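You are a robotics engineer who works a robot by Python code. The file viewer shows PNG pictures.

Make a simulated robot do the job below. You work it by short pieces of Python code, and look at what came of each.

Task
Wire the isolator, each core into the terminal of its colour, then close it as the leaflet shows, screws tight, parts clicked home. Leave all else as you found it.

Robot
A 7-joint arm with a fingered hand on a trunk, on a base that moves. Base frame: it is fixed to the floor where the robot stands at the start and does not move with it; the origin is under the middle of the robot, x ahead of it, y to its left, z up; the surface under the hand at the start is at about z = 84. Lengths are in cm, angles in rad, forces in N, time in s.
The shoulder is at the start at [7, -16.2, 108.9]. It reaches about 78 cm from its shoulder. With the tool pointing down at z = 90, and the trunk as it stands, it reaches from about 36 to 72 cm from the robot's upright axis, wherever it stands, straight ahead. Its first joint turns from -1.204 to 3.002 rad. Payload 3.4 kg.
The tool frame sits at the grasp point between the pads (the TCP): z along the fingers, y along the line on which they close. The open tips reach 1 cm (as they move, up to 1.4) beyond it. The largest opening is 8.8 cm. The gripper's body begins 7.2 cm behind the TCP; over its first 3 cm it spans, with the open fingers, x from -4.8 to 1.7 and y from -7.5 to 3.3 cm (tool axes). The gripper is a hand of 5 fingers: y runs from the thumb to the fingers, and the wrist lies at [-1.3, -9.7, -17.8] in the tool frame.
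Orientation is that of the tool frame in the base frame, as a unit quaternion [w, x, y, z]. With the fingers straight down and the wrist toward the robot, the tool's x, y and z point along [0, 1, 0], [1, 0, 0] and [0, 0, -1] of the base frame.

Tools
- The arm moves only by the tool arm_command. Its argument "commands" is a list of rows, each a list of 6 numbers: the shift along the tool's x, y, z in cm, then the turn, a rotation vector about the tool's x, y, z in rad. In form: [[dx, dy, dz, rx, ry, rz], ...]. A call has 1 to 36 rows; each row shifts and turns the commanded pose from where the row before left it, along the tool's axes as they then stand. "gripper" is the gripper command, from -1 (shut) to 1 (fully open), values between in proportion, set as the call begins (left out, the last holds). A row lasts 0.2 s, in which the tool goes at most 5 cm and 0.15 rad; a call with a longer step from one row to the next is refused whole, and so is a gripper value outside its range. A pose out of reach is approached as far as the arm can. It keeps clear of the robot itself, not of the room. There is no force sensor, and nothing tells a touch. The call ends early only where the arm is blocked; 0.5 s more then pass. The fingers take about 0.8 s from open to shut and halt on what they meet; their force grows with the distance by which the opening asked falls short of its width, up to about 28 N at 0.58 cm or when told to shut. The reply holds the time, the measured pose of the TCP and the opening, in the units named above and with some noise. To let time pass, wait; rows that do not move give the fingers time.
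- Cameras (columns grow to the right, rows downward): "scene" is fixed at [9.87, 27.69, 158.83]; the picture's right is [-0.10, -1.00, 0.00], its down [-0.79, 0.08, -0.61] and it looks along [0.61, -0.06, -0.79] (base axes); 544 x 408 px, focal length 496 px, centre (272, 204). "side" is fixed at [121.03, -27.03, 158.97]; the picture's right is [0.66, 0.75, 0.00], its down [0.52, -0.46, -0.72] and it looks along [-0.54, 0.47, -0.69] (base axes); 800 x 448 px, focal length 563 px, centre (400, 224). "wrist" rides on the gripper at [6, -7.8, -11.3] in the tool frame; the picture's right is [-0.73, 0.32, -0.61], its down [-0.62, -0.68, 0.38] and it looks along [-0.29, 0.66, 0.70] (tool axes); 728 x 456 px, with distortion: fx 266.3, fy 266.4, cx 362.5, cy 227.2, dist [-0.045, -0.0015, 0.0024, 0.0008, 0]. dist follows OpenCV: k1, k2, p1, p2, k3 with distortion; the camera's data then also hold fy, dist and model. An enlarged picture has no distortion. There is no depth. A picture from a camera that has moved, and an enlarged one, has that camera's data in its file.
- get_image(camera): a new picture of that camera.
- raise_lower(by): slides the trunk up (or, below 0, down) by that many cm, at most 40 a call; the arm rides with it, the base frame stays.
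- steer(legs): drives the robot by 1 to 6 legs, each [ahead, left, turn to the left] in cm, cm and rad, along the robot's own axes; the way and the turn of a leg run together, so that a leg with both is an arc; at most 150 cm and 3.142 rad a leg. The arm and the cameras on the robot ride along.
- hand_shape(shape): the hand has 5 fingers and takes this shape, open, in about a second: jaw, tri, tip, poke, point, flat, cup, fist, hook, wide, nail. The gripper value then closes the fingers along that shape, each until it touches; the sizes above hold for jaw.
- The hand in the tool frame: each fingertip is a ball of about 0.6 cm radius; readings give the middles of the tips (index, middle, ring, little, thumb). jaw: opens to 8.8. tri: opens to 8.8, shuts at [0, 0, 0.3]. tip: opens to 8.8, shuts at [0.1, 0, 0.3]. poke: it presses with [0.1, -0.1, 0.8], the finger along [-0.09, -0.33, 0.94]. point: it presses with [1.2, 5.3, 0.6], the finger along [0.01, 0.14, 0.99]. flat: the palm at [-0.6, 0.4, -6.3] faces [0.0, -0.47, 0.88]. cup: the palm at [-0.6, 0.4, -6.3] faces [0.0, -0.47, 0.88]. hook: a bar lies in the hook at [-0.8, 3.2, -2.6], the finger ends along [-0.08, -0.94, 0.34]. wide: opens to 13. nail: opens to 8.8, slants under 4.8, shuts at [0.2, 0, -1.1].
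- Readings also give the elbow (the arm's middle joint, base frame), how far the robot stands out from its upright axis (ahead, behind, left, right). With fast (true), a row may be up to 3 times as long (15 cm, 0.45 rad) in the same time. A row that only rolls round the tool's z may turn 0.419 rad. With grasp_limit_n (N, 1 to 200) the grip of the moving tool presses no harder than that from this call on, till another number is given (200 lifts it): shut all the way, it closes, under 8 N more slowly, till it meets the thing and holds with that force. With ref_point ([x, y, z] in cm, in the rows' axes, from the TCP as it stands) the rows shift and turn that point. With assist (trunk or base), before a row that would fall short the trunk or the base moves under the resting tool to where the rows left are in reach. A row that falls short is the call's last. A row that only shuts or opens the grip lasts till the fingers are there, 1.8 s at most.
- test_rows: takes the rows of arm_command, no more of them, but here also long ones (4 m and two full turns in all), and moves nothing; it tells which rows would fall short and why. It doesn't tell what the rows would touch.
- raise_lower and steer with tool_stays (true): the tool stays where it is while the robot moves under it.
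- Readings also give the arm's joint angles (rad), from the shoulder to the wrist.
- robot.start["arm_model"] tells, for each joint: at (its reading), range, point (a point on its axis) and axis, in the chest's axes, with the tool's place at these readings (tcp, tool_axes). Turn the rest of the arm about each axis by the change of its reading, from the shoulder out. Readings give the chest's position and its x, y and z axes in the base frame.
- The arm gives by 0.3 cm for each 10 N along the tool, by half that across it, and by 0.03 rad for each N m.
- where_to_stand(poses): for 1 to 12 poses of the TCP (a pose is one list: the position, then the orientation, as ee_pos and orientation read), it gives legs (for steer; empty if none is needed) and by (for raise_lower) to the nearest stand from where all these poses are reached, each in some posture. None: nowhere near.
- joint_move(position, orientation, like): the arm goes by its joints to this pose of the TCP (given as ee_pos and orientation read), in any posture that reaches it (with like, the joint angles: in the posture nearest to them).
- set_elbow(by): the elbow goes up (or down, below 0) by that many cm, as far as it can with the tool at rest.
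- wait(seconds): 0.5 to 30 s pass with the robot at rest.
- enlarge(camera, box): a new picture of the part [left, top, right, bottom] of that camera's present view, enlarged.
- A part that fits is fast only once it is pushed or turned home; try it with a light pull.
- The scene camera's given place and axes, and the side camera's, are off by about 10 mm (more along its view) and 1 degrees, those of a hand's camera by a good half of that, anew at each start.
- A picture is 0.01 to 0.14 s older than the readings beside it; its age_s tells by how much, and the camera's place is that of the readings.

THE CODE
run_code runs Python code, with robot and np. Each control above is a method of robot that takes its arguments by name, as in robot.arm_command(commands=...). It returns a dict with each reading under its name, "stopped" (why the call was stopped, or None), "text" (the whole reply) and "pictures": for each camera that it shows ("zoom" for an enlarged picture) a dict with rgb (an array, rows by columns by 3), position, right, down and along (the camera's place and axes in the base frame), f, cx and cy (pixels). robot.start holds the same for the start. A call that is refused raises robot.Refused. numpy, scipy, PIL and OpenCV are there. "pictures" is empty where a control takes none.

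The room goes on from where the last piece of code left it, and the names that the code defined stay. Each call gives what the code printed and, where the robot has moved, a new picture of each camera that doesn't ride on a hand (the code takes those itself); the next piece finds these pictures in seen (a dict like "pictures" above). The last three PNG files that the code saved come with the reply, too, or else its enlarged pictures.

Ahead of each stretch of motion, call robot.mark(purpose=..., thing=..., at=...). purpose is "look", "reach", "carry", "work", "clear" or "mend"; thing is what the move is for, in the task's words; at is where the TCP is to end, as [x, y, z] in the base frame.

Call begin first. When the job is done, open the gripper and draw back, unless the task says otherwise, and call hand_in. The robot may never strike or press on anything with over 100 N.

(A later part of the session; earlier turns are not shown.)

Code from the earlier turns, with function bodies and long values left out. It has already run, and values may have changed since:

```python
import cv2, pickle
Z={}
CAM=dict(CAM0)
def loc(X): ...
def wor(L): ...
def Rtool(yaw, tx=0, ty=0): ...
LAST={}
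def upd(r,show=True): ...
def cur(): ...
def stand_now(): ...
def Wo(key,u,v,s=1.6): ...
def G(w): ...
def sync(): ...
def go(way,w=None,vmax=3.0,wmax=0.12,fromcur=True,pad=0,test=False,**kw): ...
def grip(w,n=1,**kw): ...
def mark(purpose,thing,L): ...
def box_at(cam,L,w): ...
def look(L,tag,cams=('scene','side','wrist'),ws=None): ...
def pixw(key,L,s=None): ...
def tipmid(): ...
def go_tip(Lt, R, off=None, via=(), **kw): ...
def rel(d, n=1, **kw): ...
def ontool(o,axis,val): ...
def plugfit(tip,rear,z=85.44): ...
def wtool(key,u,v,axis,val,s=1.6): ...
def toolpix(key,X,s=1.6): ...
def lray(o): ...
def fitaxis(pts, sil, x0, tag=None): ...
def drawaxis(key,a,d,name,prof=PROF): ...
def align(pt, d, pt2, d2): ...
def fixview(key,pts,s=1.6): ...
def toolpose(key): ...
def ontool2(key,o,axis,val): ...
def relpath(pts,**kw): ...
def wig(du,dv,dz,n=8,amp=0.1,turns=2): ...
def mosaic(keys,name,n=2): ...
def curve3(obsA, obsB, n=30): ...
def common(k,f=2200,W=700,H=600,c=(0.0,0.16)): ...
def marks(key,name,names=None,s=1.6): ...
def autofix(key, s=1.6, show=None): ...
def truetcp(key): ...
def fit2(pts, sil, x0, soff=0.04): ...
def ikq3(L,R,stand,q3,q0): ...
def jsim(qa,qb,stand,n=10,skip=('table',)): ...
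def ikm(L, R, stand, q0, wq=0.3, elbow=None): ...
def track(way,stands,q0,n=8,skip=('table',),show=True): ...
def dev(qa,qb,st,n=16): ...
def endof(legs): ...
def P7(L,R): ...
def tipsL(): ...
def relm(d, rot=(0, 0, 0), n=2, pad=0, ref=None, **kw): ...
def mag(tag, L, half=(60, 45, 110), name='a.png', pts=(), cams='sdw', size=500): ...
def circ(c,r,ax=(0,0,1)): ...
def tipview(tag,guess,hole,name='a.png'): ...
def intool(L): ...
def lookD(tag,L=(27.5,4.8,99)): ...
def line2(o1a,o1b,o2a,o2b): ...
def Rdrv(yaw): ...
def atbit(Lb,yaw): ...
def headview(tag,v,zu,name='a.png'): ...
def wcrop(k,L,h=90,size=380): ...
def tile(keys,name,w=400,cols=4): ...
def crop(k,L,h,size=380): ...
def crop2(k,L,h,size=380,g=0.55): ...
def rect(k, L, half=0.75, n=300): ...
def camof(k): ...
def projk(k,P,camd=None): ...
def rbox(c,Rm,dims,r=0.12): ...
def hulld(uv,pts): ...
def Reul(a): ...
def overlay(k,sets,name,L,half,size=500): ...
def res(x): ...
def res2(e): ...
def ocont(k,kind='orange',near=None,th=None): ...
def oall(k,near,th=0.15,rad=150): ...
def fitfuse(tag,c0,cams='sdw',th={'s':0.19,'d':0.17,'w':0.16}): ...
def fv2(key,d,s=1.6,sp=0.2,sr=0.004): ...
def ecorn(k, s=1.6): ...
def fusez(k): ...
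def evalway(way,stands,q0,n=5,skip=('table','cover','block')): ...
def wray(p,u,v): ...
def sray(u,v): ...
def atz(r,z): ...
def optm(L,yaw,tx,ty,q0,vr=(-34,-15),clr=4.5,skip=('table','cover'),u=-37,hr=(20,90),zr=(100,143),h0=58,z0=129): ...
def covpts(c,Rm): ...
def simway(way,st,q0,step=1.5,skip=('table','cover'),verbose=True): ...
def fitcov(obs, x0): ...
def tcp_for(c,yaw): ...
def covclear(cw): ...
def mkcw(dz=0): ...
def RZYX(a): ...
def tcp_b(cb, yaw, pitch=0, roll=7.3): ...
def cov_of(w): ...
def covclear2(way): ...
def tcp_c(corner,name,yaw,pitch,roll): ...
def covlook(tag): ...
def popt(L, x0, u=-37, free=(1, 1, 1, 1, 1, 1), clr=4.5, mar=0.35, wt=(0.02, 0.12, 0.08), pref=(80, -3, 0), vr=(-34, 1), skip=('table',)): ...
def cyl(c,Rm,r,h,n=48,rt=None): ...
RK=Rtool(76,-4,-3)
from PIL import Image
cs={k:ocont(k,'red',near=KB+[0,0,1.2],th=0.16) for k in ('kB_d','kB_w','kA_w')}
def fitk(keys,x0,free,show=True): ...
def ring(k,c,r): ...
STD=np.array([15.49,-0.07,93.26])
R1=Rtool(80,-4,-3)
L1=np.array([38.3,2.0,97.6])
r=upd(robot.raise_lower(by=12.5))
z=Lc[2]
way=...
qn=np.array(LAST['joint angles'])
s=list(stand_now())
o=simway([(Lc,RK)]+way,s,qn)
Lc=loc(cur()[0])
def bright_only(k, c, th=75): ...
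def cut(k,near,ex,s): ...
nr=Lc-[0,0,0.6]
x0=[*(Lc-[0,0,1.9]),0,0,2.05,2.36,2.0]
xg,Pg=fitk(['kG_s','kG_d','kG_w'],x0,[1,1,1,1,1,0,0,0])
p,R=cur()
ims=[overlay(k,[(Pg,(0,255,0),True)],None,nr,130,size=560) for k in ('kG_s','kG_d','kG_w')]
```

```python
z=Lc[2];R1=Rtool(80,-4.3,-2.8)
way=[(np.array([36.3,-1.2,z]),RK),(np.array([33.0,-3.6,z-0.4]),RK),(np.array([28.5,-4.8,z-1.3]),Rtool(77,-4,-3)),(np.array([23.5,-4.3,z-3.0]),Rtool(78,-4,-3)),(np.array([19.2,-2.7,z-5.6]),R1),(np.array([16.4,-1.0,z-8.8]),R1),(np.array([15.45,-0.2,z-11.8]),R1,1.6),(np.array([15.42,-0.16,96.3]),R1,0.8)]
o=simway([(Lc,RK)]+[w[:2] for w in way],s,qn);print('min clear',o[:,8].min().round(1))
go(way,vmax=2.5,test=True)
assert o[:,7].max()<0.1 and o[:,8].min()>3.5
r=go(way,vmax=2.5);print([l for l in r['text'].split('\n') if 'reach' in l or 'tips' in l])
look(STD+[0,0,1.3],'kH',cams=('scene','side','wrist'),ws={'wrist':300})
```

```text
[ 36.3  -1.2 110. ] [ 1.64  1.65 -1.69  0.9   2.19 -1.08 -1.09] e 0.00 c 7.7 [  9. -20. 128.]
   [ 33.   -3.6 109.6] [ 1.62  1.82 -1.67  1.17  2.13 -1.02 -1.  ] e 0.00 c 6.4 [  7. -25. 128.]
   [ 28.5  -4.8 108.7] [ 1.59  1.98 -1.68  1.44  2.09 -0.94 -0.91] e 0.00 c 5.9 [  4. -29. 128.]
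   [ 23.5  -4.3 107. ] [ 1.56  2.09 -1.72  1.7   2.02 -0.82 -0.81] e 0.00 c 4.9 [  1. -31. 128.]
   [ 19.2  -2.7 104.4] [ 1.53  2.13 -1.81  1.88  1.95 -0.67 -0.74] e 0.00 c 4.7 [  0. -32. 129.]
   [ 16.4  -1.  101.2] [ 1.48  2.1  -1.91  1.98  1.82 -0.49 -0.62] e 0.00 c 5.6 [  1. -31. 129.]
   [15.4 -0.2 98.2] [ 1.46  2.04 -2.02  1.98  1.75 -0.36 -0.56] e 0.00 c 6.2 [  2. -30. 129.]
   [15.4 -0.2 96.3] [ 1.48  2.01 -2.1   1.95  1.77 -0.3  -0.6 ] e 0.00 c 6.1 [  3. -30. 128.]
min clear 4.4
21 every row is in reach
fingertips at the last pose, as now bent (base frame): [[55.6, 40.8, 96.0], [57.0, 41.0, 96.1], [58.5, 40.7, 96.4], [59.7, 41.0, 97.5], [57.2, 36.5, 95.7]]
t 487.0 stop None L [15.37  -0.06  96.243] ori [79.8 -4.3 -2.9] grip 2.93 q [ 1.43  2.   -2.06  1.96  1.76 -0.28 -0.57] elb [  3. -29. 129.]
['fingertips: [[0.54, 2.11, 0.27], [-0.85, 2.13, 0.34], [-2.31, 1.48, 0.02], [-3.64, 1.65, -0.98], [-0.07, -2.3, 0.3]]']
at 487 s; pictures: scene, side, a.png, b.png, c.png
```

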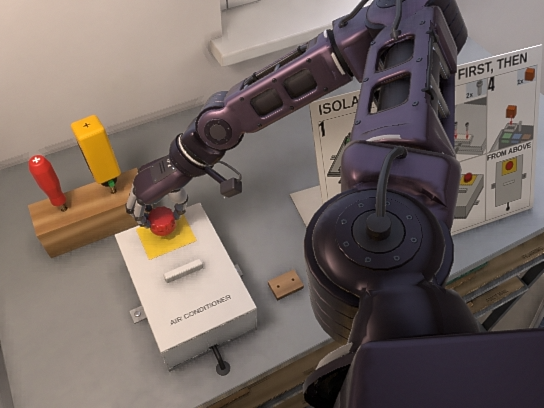

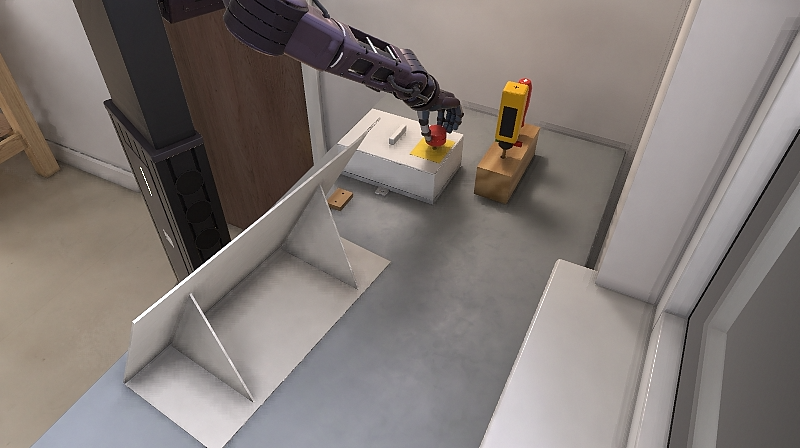

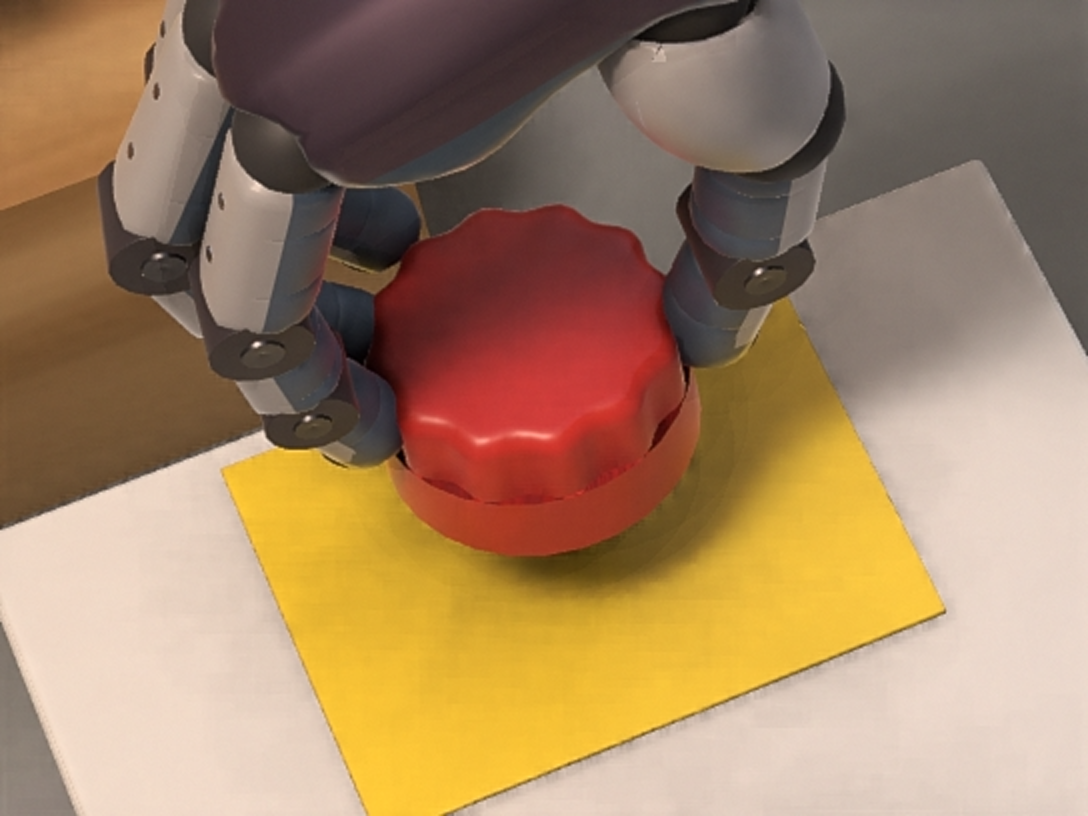

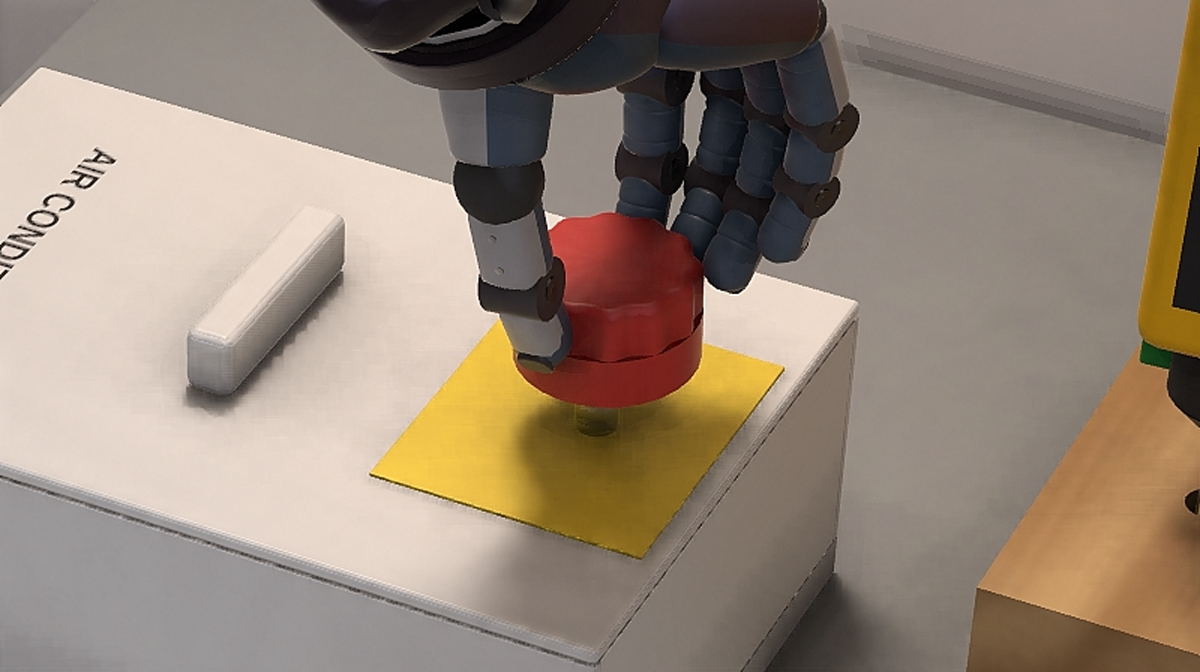

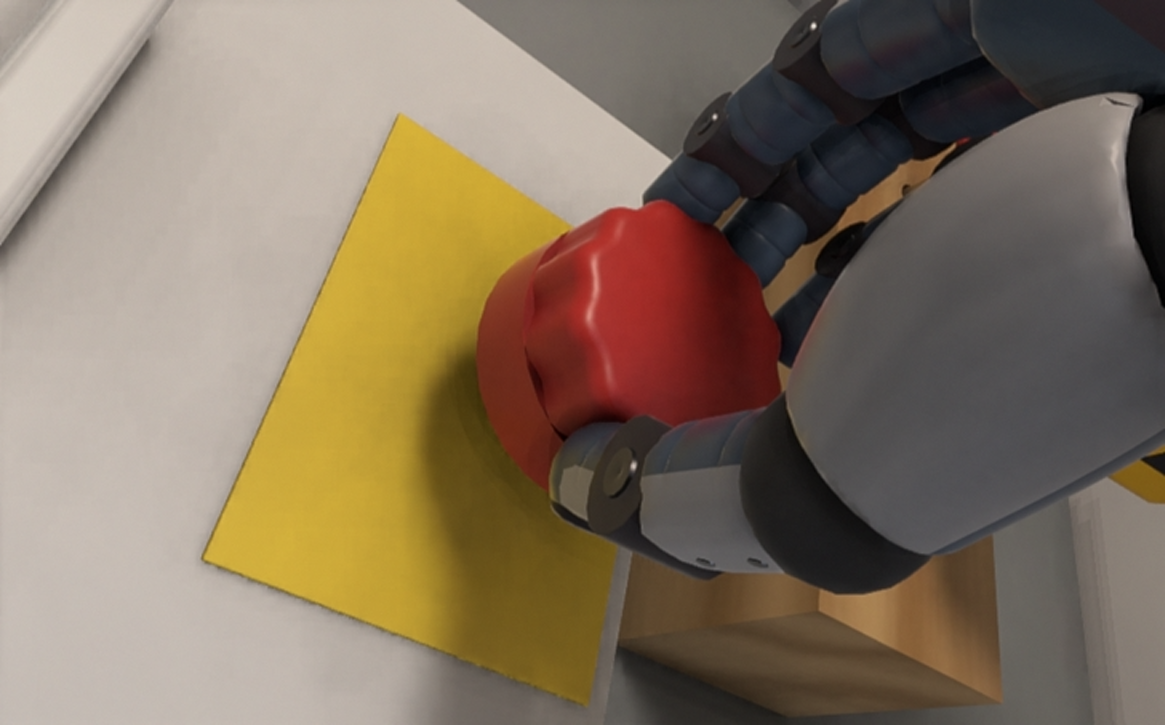

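```python
def ocr(k,near,th=0.22):
    # red (not yellow/brown) outline: R-G against R
    im=np.asarray(Z[k]['rgb']).astype(np.float32);im=cv2.resize(im,None,fx=2,fy=2,interpolation=cv2.INTER_CUBIC)
    sc=(im[...,0]-im[...,1]-np.abs(im[...,1]-im[...,2])*0.5)/(im.sum(2)+30)
    m=(sc>th).astype(np.uint8);m=cv2.morphologyEx(m,cv2.MORPH_OPEN,np.ones((3,3)))
    n,lb,st,ce=cv2.connectedComponentsWithStats(m);u=projk(k,near)[0]*2
    ii=[i for i in range(1,n) if st[i,4]>1500];i=min(ii,key=lambda i:np.linalg.norm(ce[i]-u))
    c=max(cv2.findContours((lb==i).astype(np.uint8),cv2.RETR_EXTERNAL,cv2.CHAIN_APPROX_NONE)[0],key=len)[:,0]
    return (c[::2]+0.5)/2
def cut(k,near,ex,s,th=0.13):
    c=ocr(k,near,th);m=np.ones(len(c),bool)
    for l,t,r_,b in ex: m&=~((c[:,0]*s>l)&(c[:,0]*s<r_)&(c[:,1]*s>t)&(c[:,1]*s<b))
    cs[k]=c[m];return c[m]
def show3(ks,P,nr,name='a.png',half=130):
    ims=[]
    for k in ks:
        o=overlay(k,[(P,(0,255,0),True)],None,nr,half,size=560);u,v=projk(k,nr)[0];m=560/(2*half)
        for a,b in cs[k][::4]: cv2.circle(o,(int((a-u+half)*m),int((b-v+half)*m)),1,(0,0,255),-1)
        ims.append(o)
    Image.fromarray(np.hstack(ims)).save(name)
Lc=loc(cur()[0]);nr=Lc-[0,0,0.7]
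fv2('kH_w',{'b_y1':(586,705),'b_y2':(203,558),'b_y3':(399,114)})
cut('kH_s',nr,[(650,260,720,385),(350,340,410,470)],2);cut('kH_d',nr,[(500,200,580,380),(670,220,740,300)],1.5);cut('kH_w',nr,[(540,385,800,520)],1.6)
x0=[*(Lc-[0,0,2.0]),0,0,2.03,2.38,1.98]
fitk(['kH_s','kH_d'],x0,[1,1,1,1,1,0,0,0]);fitk(['kH_s','kH_d'],x0,[1,1,1,1,1,1,1,1]);fitk(['kH_s','kH_w'],x0,[1,1,1,1,1,0,0,0]);fitk(['kH_d','kH_w'],x0,[1,1,1,1,1,0,0,0])
xh,Ph=fitk(['kH_s','kH_d','kH_w'],x0,[1,1,1,1,1,1,1,1])
print('to stud',(STD-xh[:3]).round(2),'base-TCP',(xh[:3]-Lc).round(2))
show3(['kH_s','kH_d','kH_w'],Ph,nr)
```

```text
view fix [-0.057 -0.014 -0.025] [ 0.09  -0.016  0.117] res [ 0.2 -0.8 -0.6  0.5  0.6  0.2]
['kH_s', 'kH_d'] [15.63 -0.02 94.2   1.36 -1.74  2.03  2.38  1.98] rms 0.019
['kH_s', 'kH_d'] [15.64 -0.05 94.18  0.   -2.02  2.04  2.46  1.96] rms 0.017
['kH_s', 'kH_w'] [15.65 -0.01 94.28  1.75 -4.16  2.03  2.38  1.98] rms 0.022
['kH_d', 'kH_w'] [15.68  0.02 94.23  2.47 -2.66  2.03  2.38  1.98] rms 0.021
['kH_s', 'kH_d', 'kH_w'] [15.67 -0.03 94.17 -0.23 -2.61  2.02  2.5   1.95] rms 0.021
to stud [-0.18 -0.04 -0.91] base-TCP [ 0.3   0.03 -2.08]
at 487 s; pictures: a.png
```

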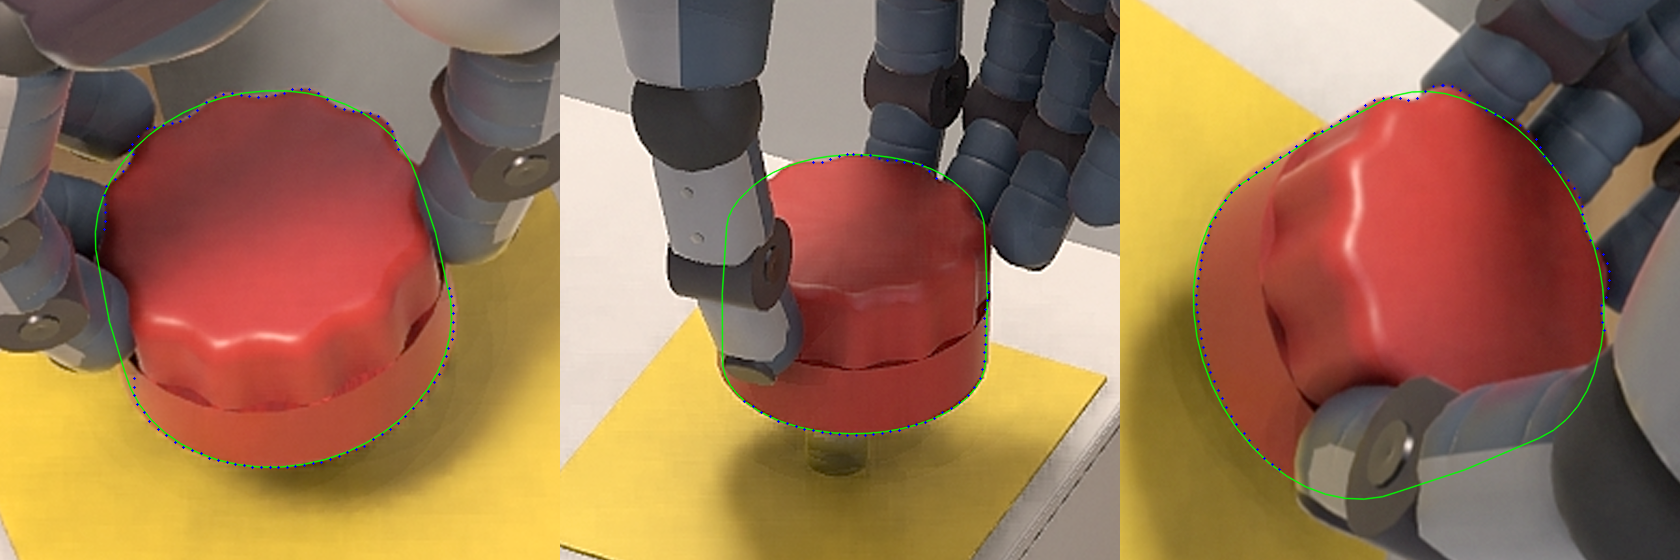

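```python
r=relm([-0.16,-0.04,-0.72],rot=(-0.5,1.5,0),n=3,ref=np.array([15.65,-0.03,94.2]));print(LAST['fingertips'])
look(STD+[0,0,1.3],'kI',cams=('scene','side','wrist'),ws={'wrist':300})
```

```text
t 488.1 stop None L [15.377 -0.096 95.653] ori [79.9 -3.7 -1.7] grip 2.93 q [ 1.46  1.99 -2.1   1.93  1.82 -0.3  -0.63] elb [  3. -29. 128.]
[[0.54, 2.11, 0.27], [-0.85, 2.13, 0.34], [-2.31, 1.48, 0.02], [-3.64, 1.65, -0.98], [-0.07, -2.3, 0.3]]
at 488 s; pictures: scene, side, a.png, b.png, c.png
```

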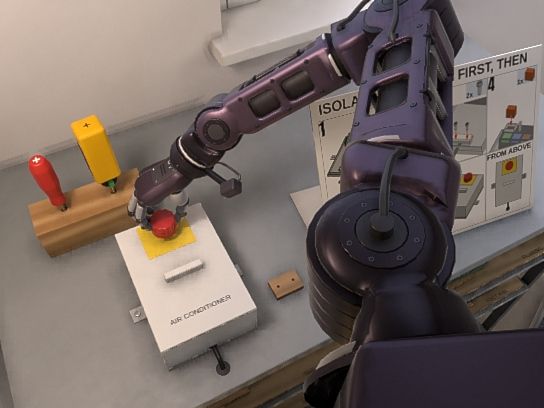

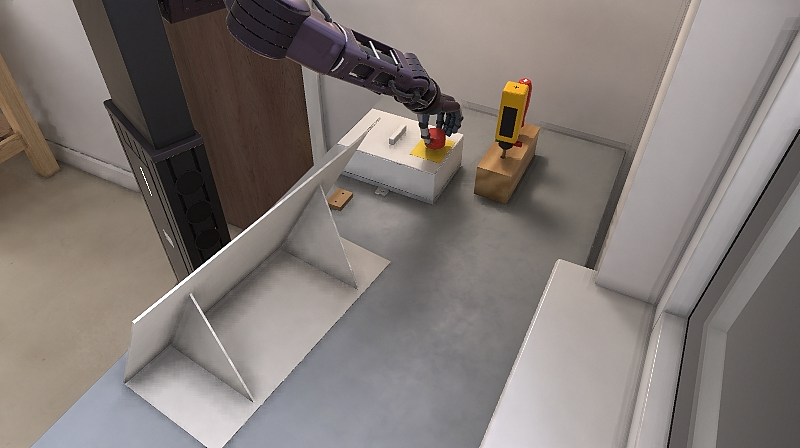

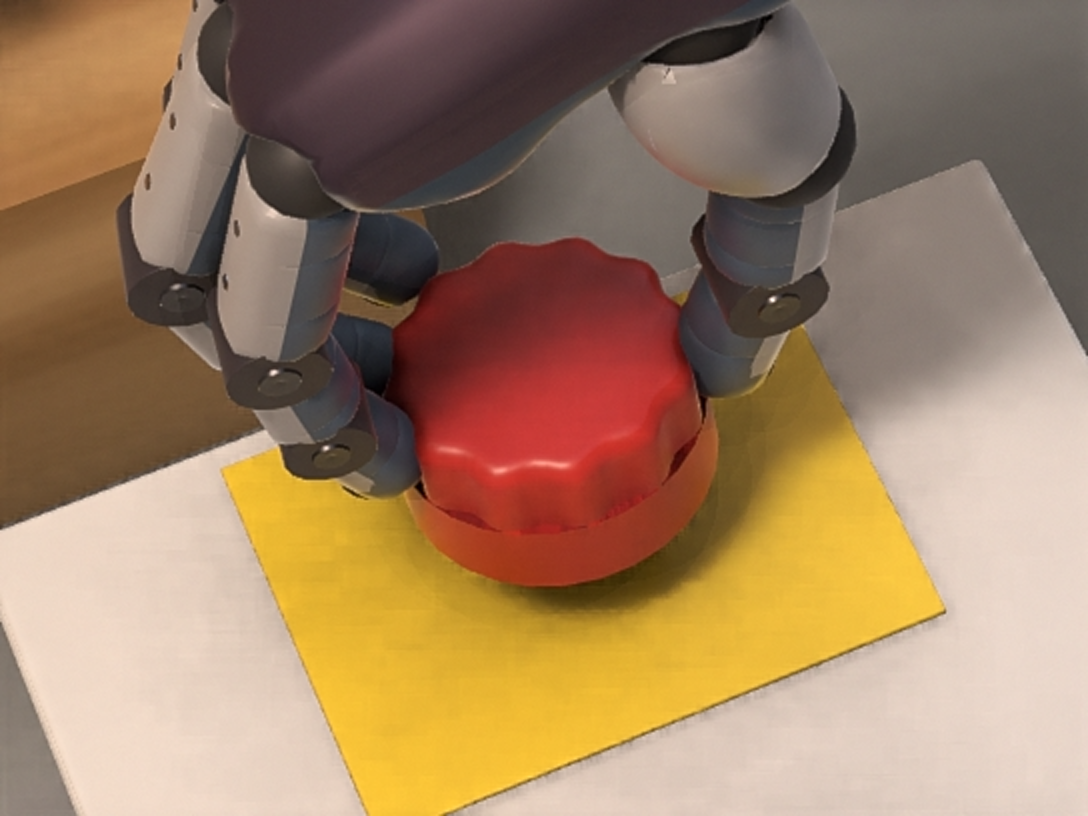

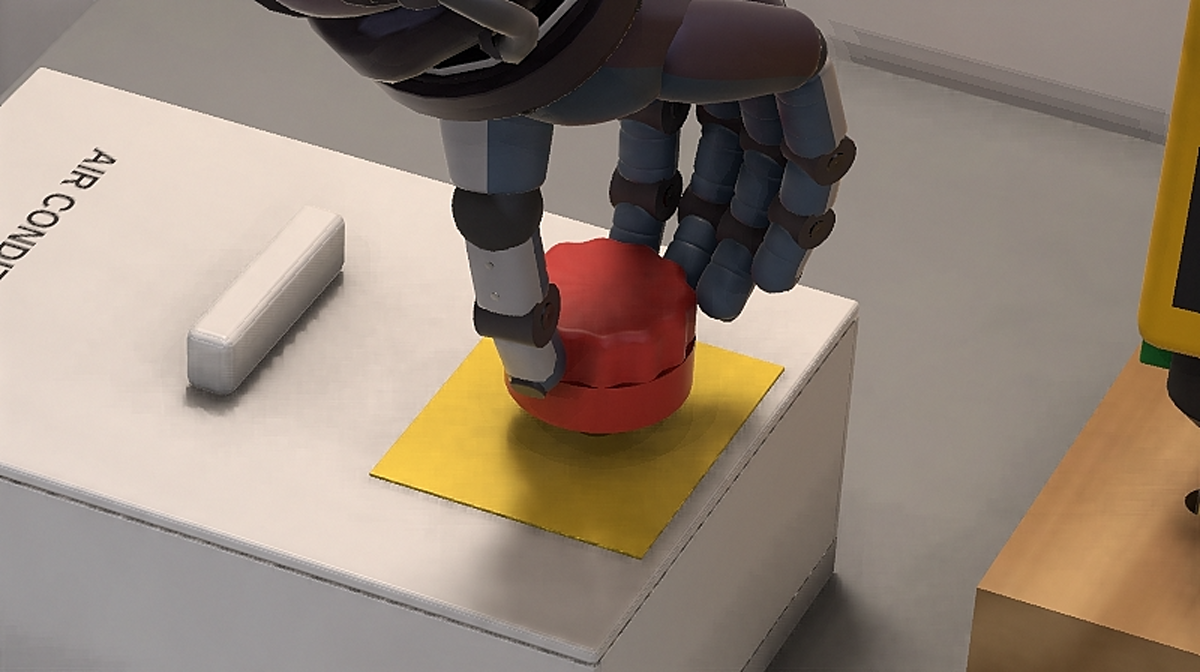

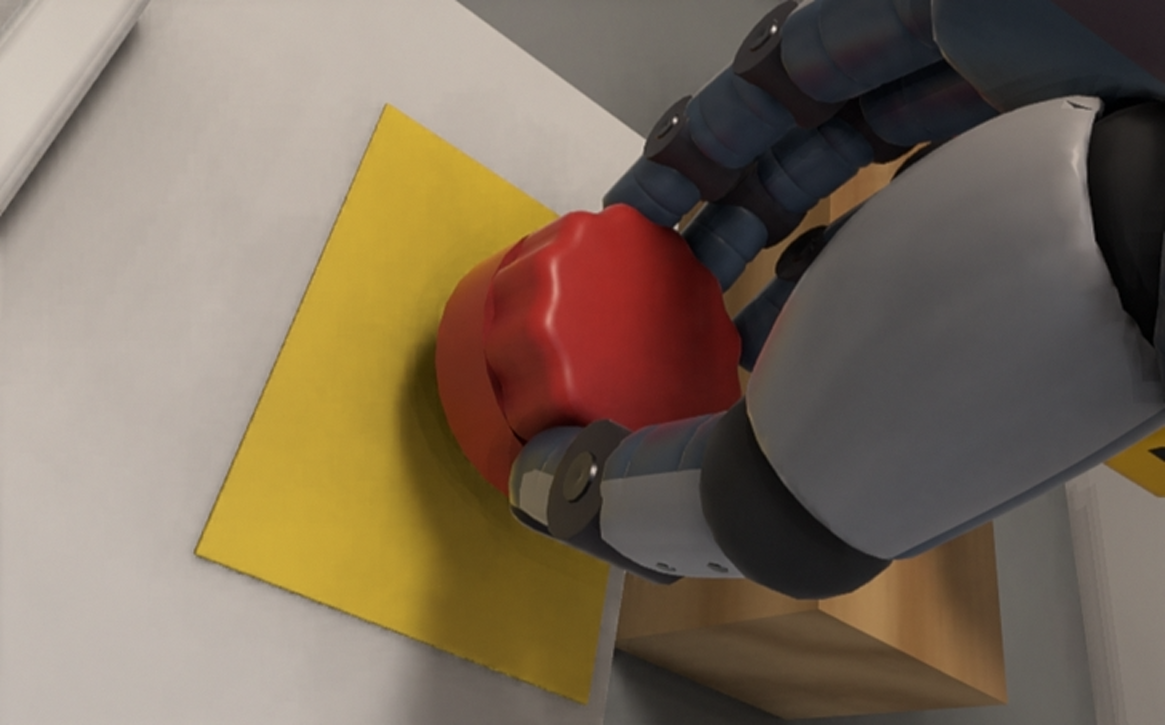

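```python
def kfit(tag,zg=None,name='a.png'):
    Lc=loc(cur()[0]);nr=Lc-[0,0,0.7];T=np.array(tipsL());ks=[tag+'_s',tag+'_d']
    for k in ks:
        c=ocr(k,nr,0.13);m=np.ones(len(c),bool);cc=loc(CAM[camof(k)][0]);sc=Z[k]['f']/np.linalg.norm(cc-nr)
        occ=[T[4],T[4]+[0,-0.2,0.9],T[4]+[0,-0.3,1.8],T[4]+[0,-0.3,2.7]] if k[-1]=='d' else [T[4],T[0],T[1]]
        for t in occ: m&=np.linalg.norm(c-projk(k,t)[0],axis=1)>1.0*sc
        cs[k]=c[m]
    x0=[*(Lc+[0.2,0,-2.05]),0,0,2.03,2.42,1.97]
    x,P=fitk(ks,x0,[1,1,1,1,1,0,0,0]);x2,_=fitk(ks,x0,[1,1,1,0,0,0,0,0])
    print('to stud',(STD-x[:3]).round(2),'base-TCP',(x[:3]-Lc).round(2),'gap to label %.2f'%(x[2]-92.24))
    show3(ks,P,nr,name);return x
xi=kfit('kI');
```

```text
['kI_s', 'kI_d'] [15.48 -0.13 93.52  0.17  0.95  2.03  2.42  1.97] rms 0.018
['kI_s', 'kI_d'] [15.5  -0.13 93.52  0.    0.    2.03  2.42  1.97] rms 0.019
to stud [ 0.01  0.06 -0.26] base-TCP [ 0.11 -0.03 -2.13] gap to label 1.28
at 488 s; pictures: a.png
```

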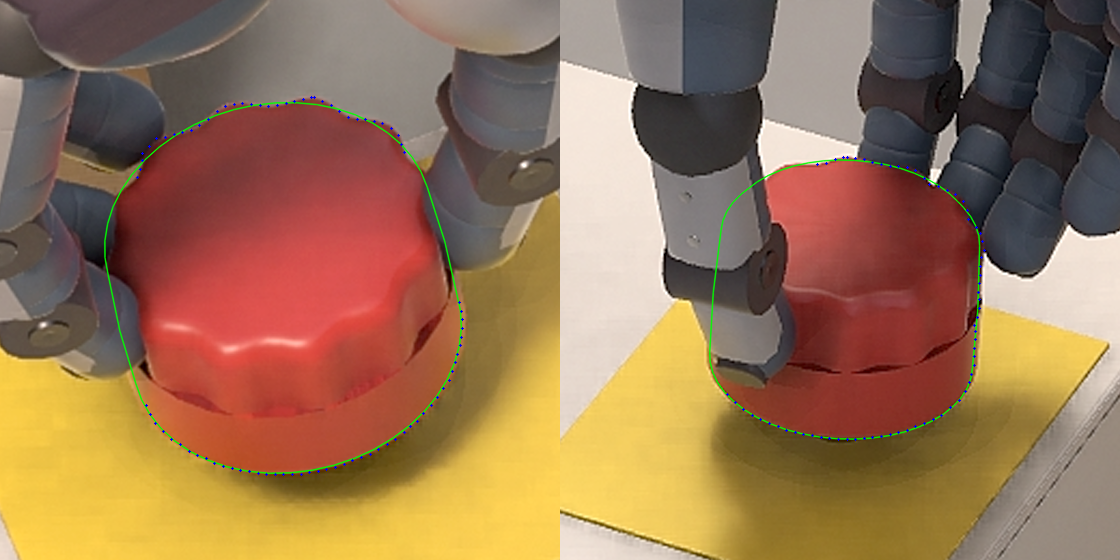

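```python
r=relm([0.0,0.06,-0.2],n=1) if False else None
r=relpath([[0.0,0.06,-0.18],[0.0,0.06,-0.42],[0.0,0.06,-0.66],[0,0.06,-0.85]]);print(LAST['fingertips'])
look(STD+[0,0,0.6],'kJ',cams=('scene','side'))
xj=kfit('kJ',name='c.png')
```

```text
t 489.2 stop None L [15.298  0.055 94.643] ori [79.9 -3.7 -1.7] grip 2.99 q [ 1.48  1.98 -2.14  1.91  1.83 -0.27 -0.65] elb [  3. -29. 128.]
[[0.6, 2.15, 0.3], [-0.85, 2.13, 0.34], [-2.31, 1.48, 0.02], [-3.64, 1.65, -0.98], [-0.07, -2.3, 0.3]]
['kJ_s', 'kJ_d'] [15.44  0.02 92.68  0.92  1.56  2.03  2.42  1.97] rms 0.019
['kJ_s', 'kJ_d'] [15.47 -0.   92.67  0.    0.    2.03  2.42  1.97] rms 0.021
to stud [ 0.05 -0.09  0.58] base-TCP [ 0.14 -0.04 -1.96] gap to label 0.44
at 489 s; pictures: scene, side, a.png, b.png, c.png
```

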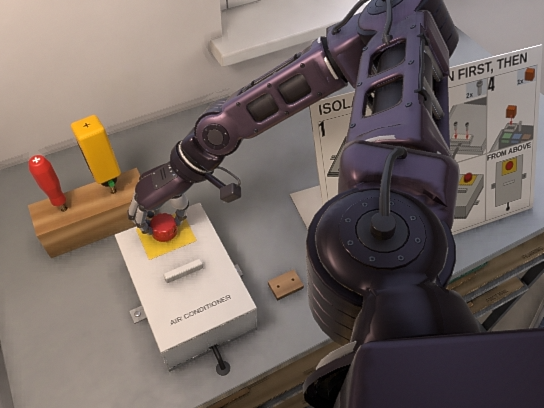

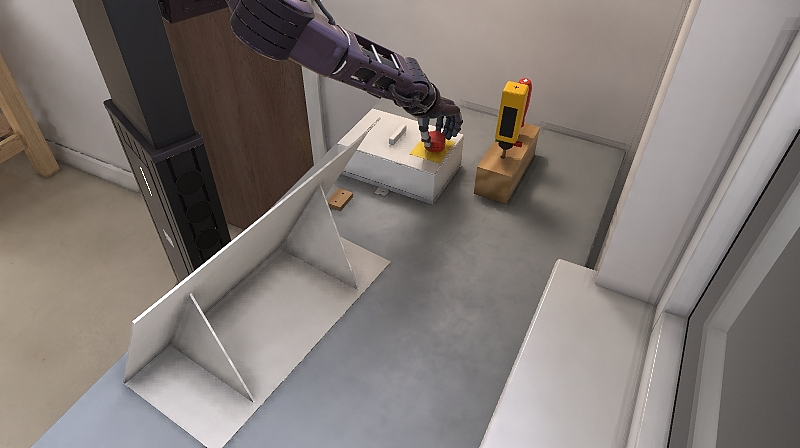

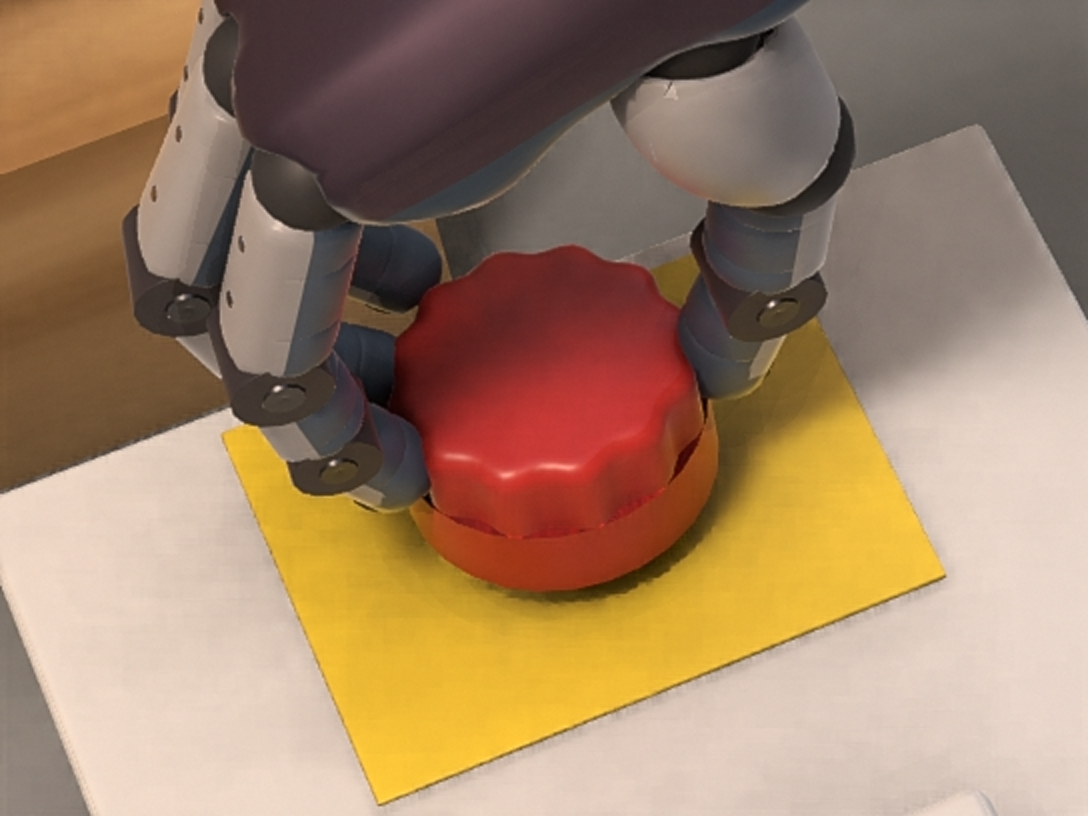

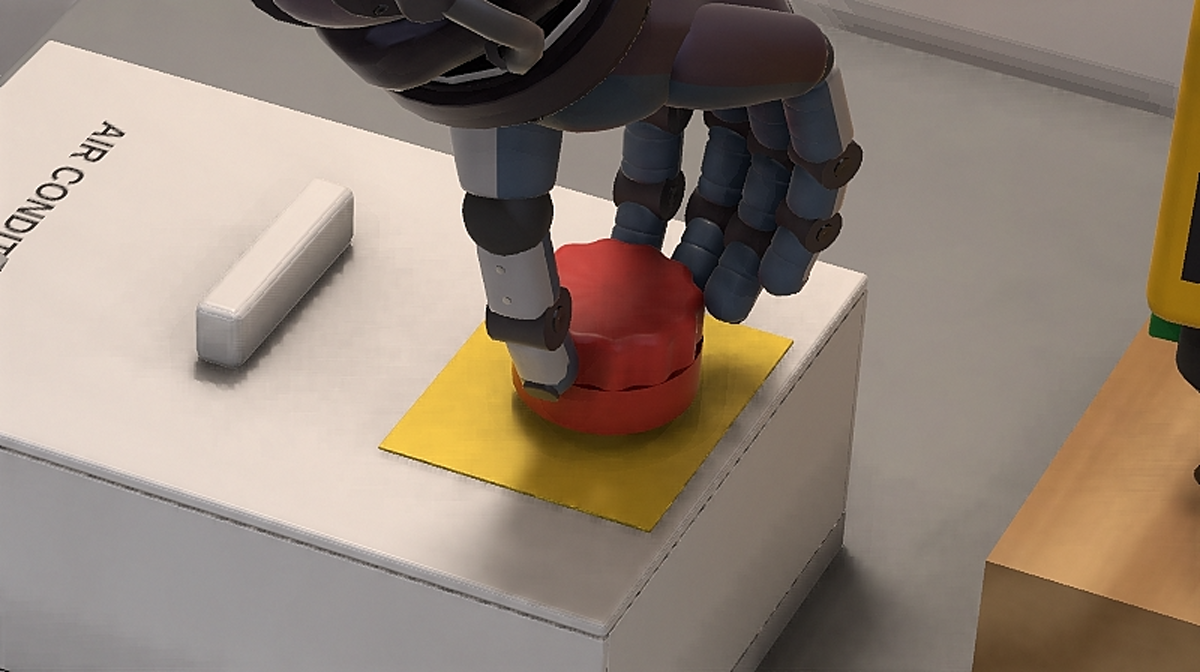

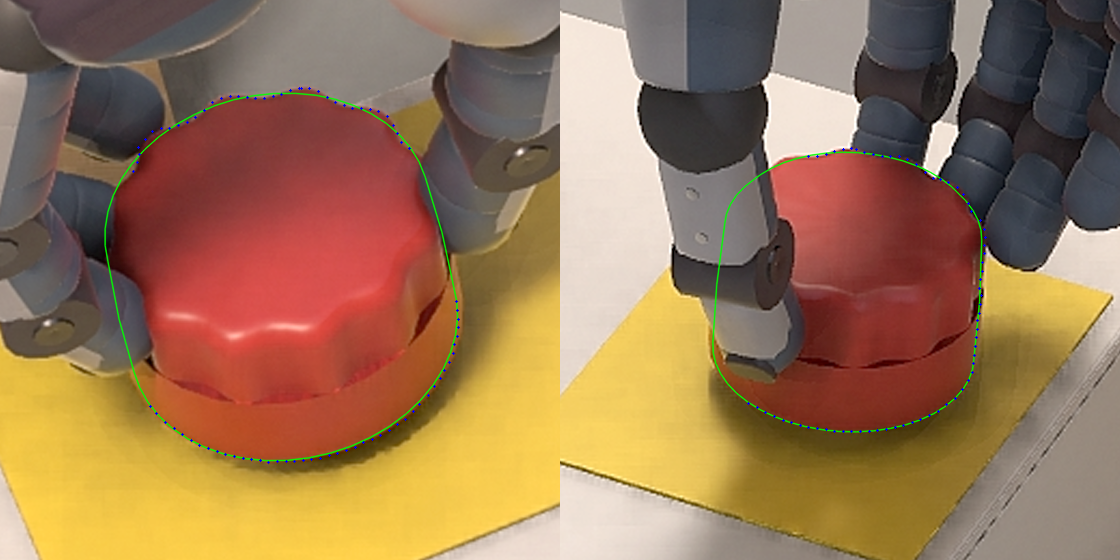

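```python
mark('work','red knob',[15.33,-0.02,94.15])
r=relpath([[0.02,-0.03,-0.2],[0.02,-0.05,-0.45],[0.02,-0.05,-0.7],[0.02,-0.05,-0.92],[0.02,-0.05,-1.1],[0.02,-0.05,-1.1]]);print(LAST['fingertips'])
look(STD+[0,0,0.6],'kK',cams=('scene','side'))
xk_=kfit('kK',name='c.png')
```

```text
t 490.7 stop None L [15.343  0.059 94.063] ori [80.  -3.7 -1.8] grip 3.0 q [ 1.5   1.96 -2.18  1.89  1.86 -0.26 -0.68] elb [  4. -29. 128.]
[[0.51, 2.08, 0.34], [-1.02, 2.09, 0.32], [-2.31, 1.48, 0.02], [-3.64, 1.65, -0.98], [-0.07, -2.3, 0.3]]
['kK_s', 'kK_d'] [15.49 -0.05 92.18 -1.27  0.43  2.03  2.42  1.97] rms 0.017
['kK_s', 'kK_d'] [15.5  -0.03 92.19  0.    0.    2.03  2.42  1.97] rms 0.018
to stud [-0.   -0.02  1.08] base-TCP [ 0.15 -0.11 -1.88] gap to label -0.06
at 491 s; pictures: scene, side, a.png, b.png, c.png
```

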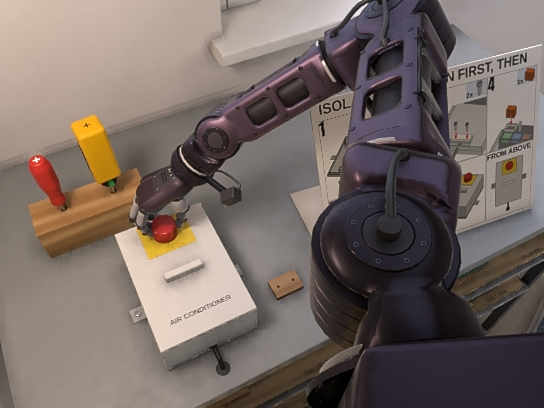

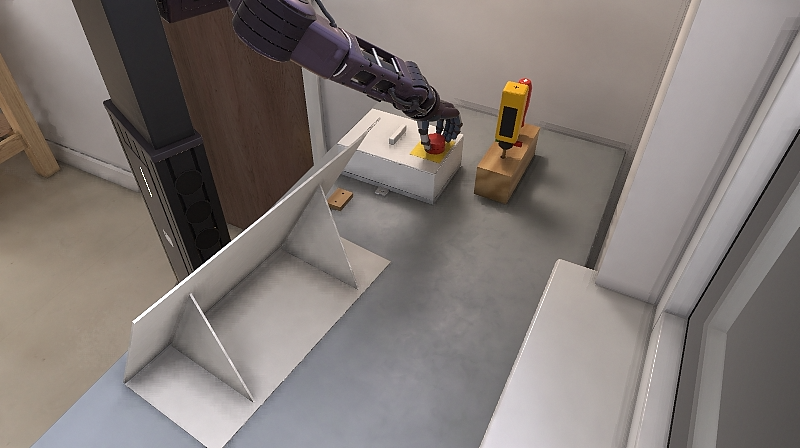

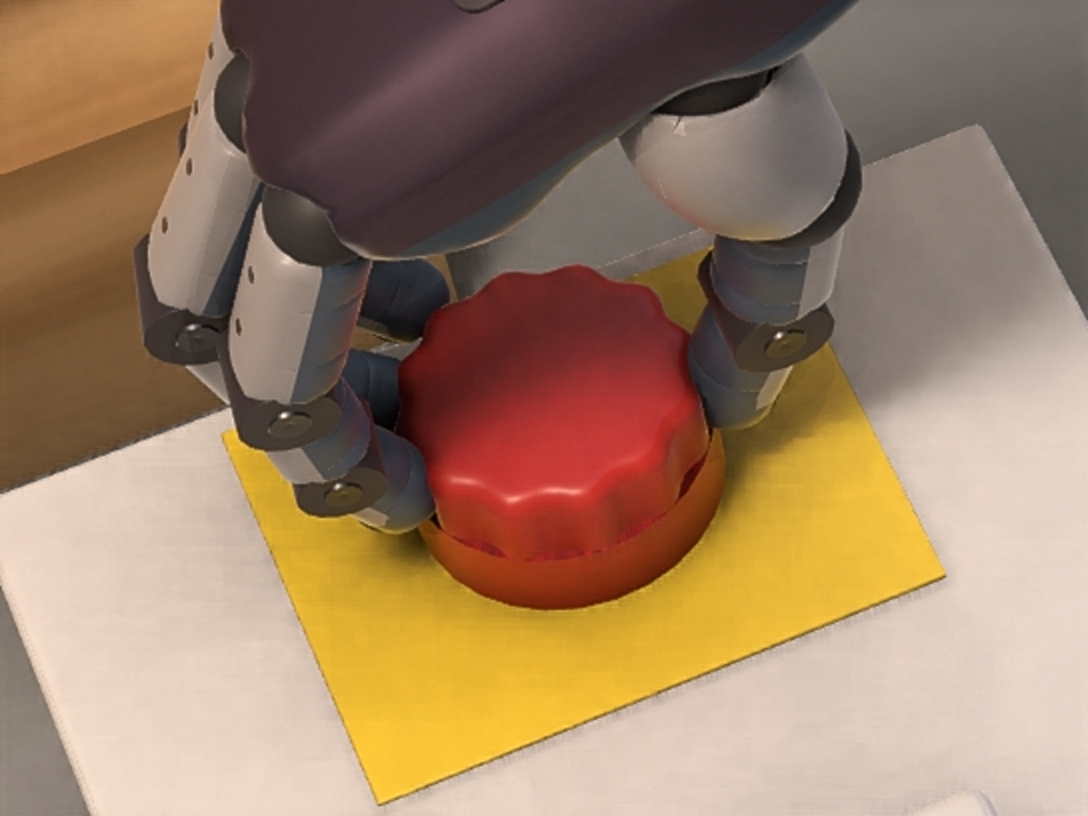

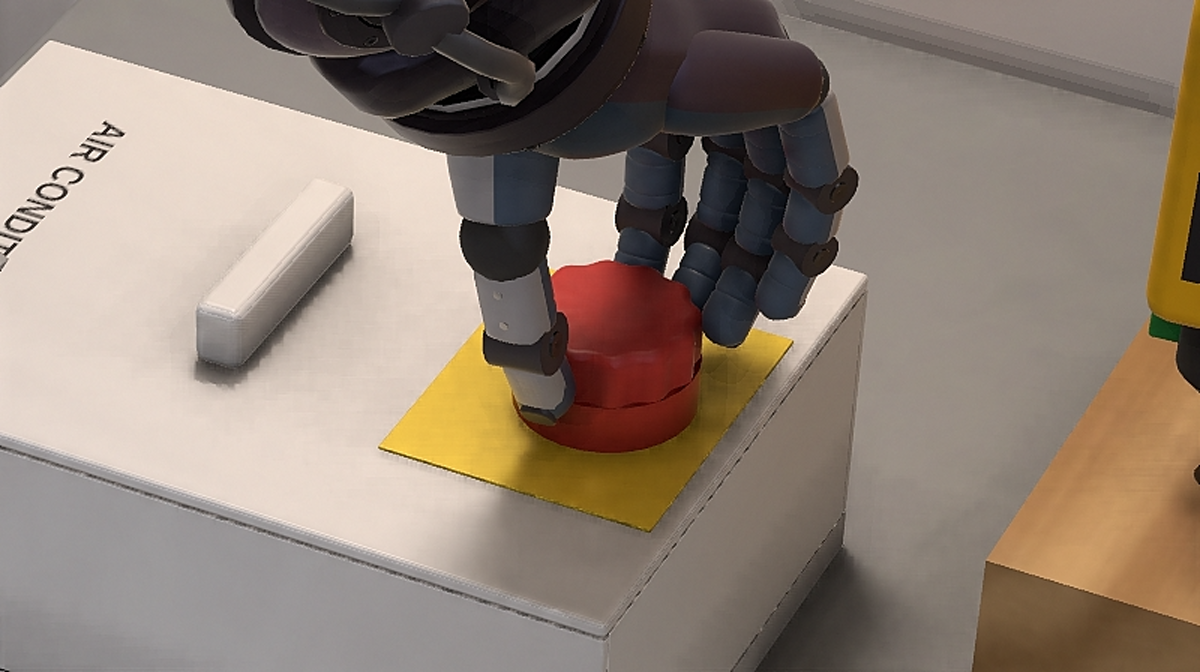

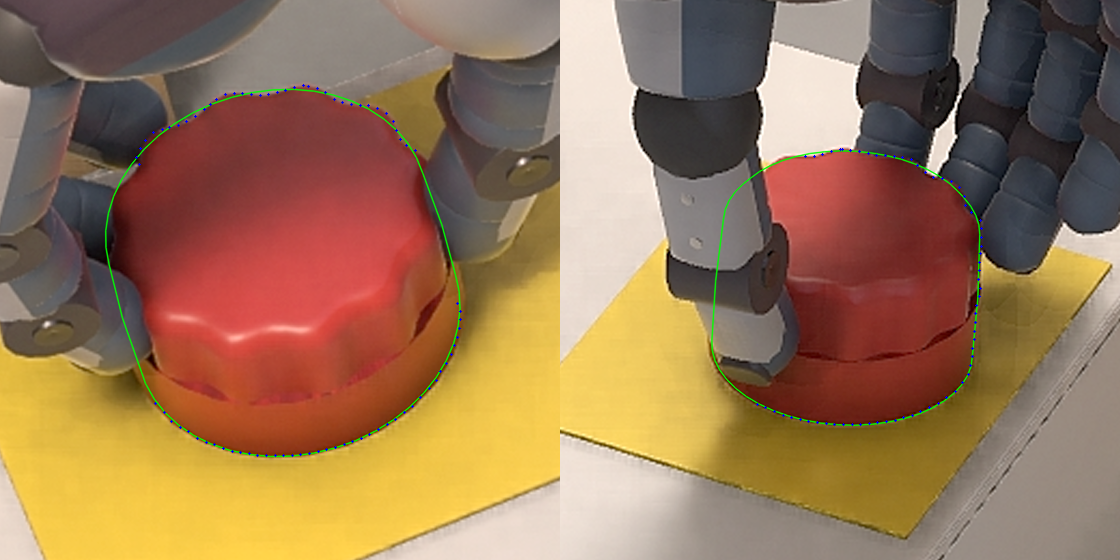

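```python
r=relpath([[0,0,0.3],[0,0,0.55],[0,0,0.8],[0,0,1.0],[0,0,1.0]],gripper=G(2.7),grasp_limit_n=8);print(LAST['fingertips'])
look(STD+[0,0,0.6],'kL',cams=('scene','side'))
xl=kfit('kL',name='c.png')
```

```text
t 492.2 stop None L [15.37   0.124 94.503] ori [79.9 -3.6 -1.7] grip 2.9 q [ 1.49  1.97 -2.15  1.91  1.85 -0.27 -0.66] elb [  3. -29. 128.]
[[0.46, 2.22, 0.3], [-0.89, 2.11, 0.44], [-2.31, 1.48, 0.02], [-3.64, 1.65, -0.98], [-0.01, -2.38, 0.29]]
['kL_s', 'kL_d'] [15.49 -0.05 92.18 -0.95  0.42  2.03  2.42  1.97] rms 0.015
['kL_s', 'kL_d'] [15.49 -0.04 92.19  0.    0.    2.03  2.42  1.97] rms 0.016
to stud [ 0.   -0.02  1.08] base-TCP [ 0.12 -0.18 -2.32] gap to label -0.06
at 492 s; pictures: scene, side, a.png, b.png, c.png
```

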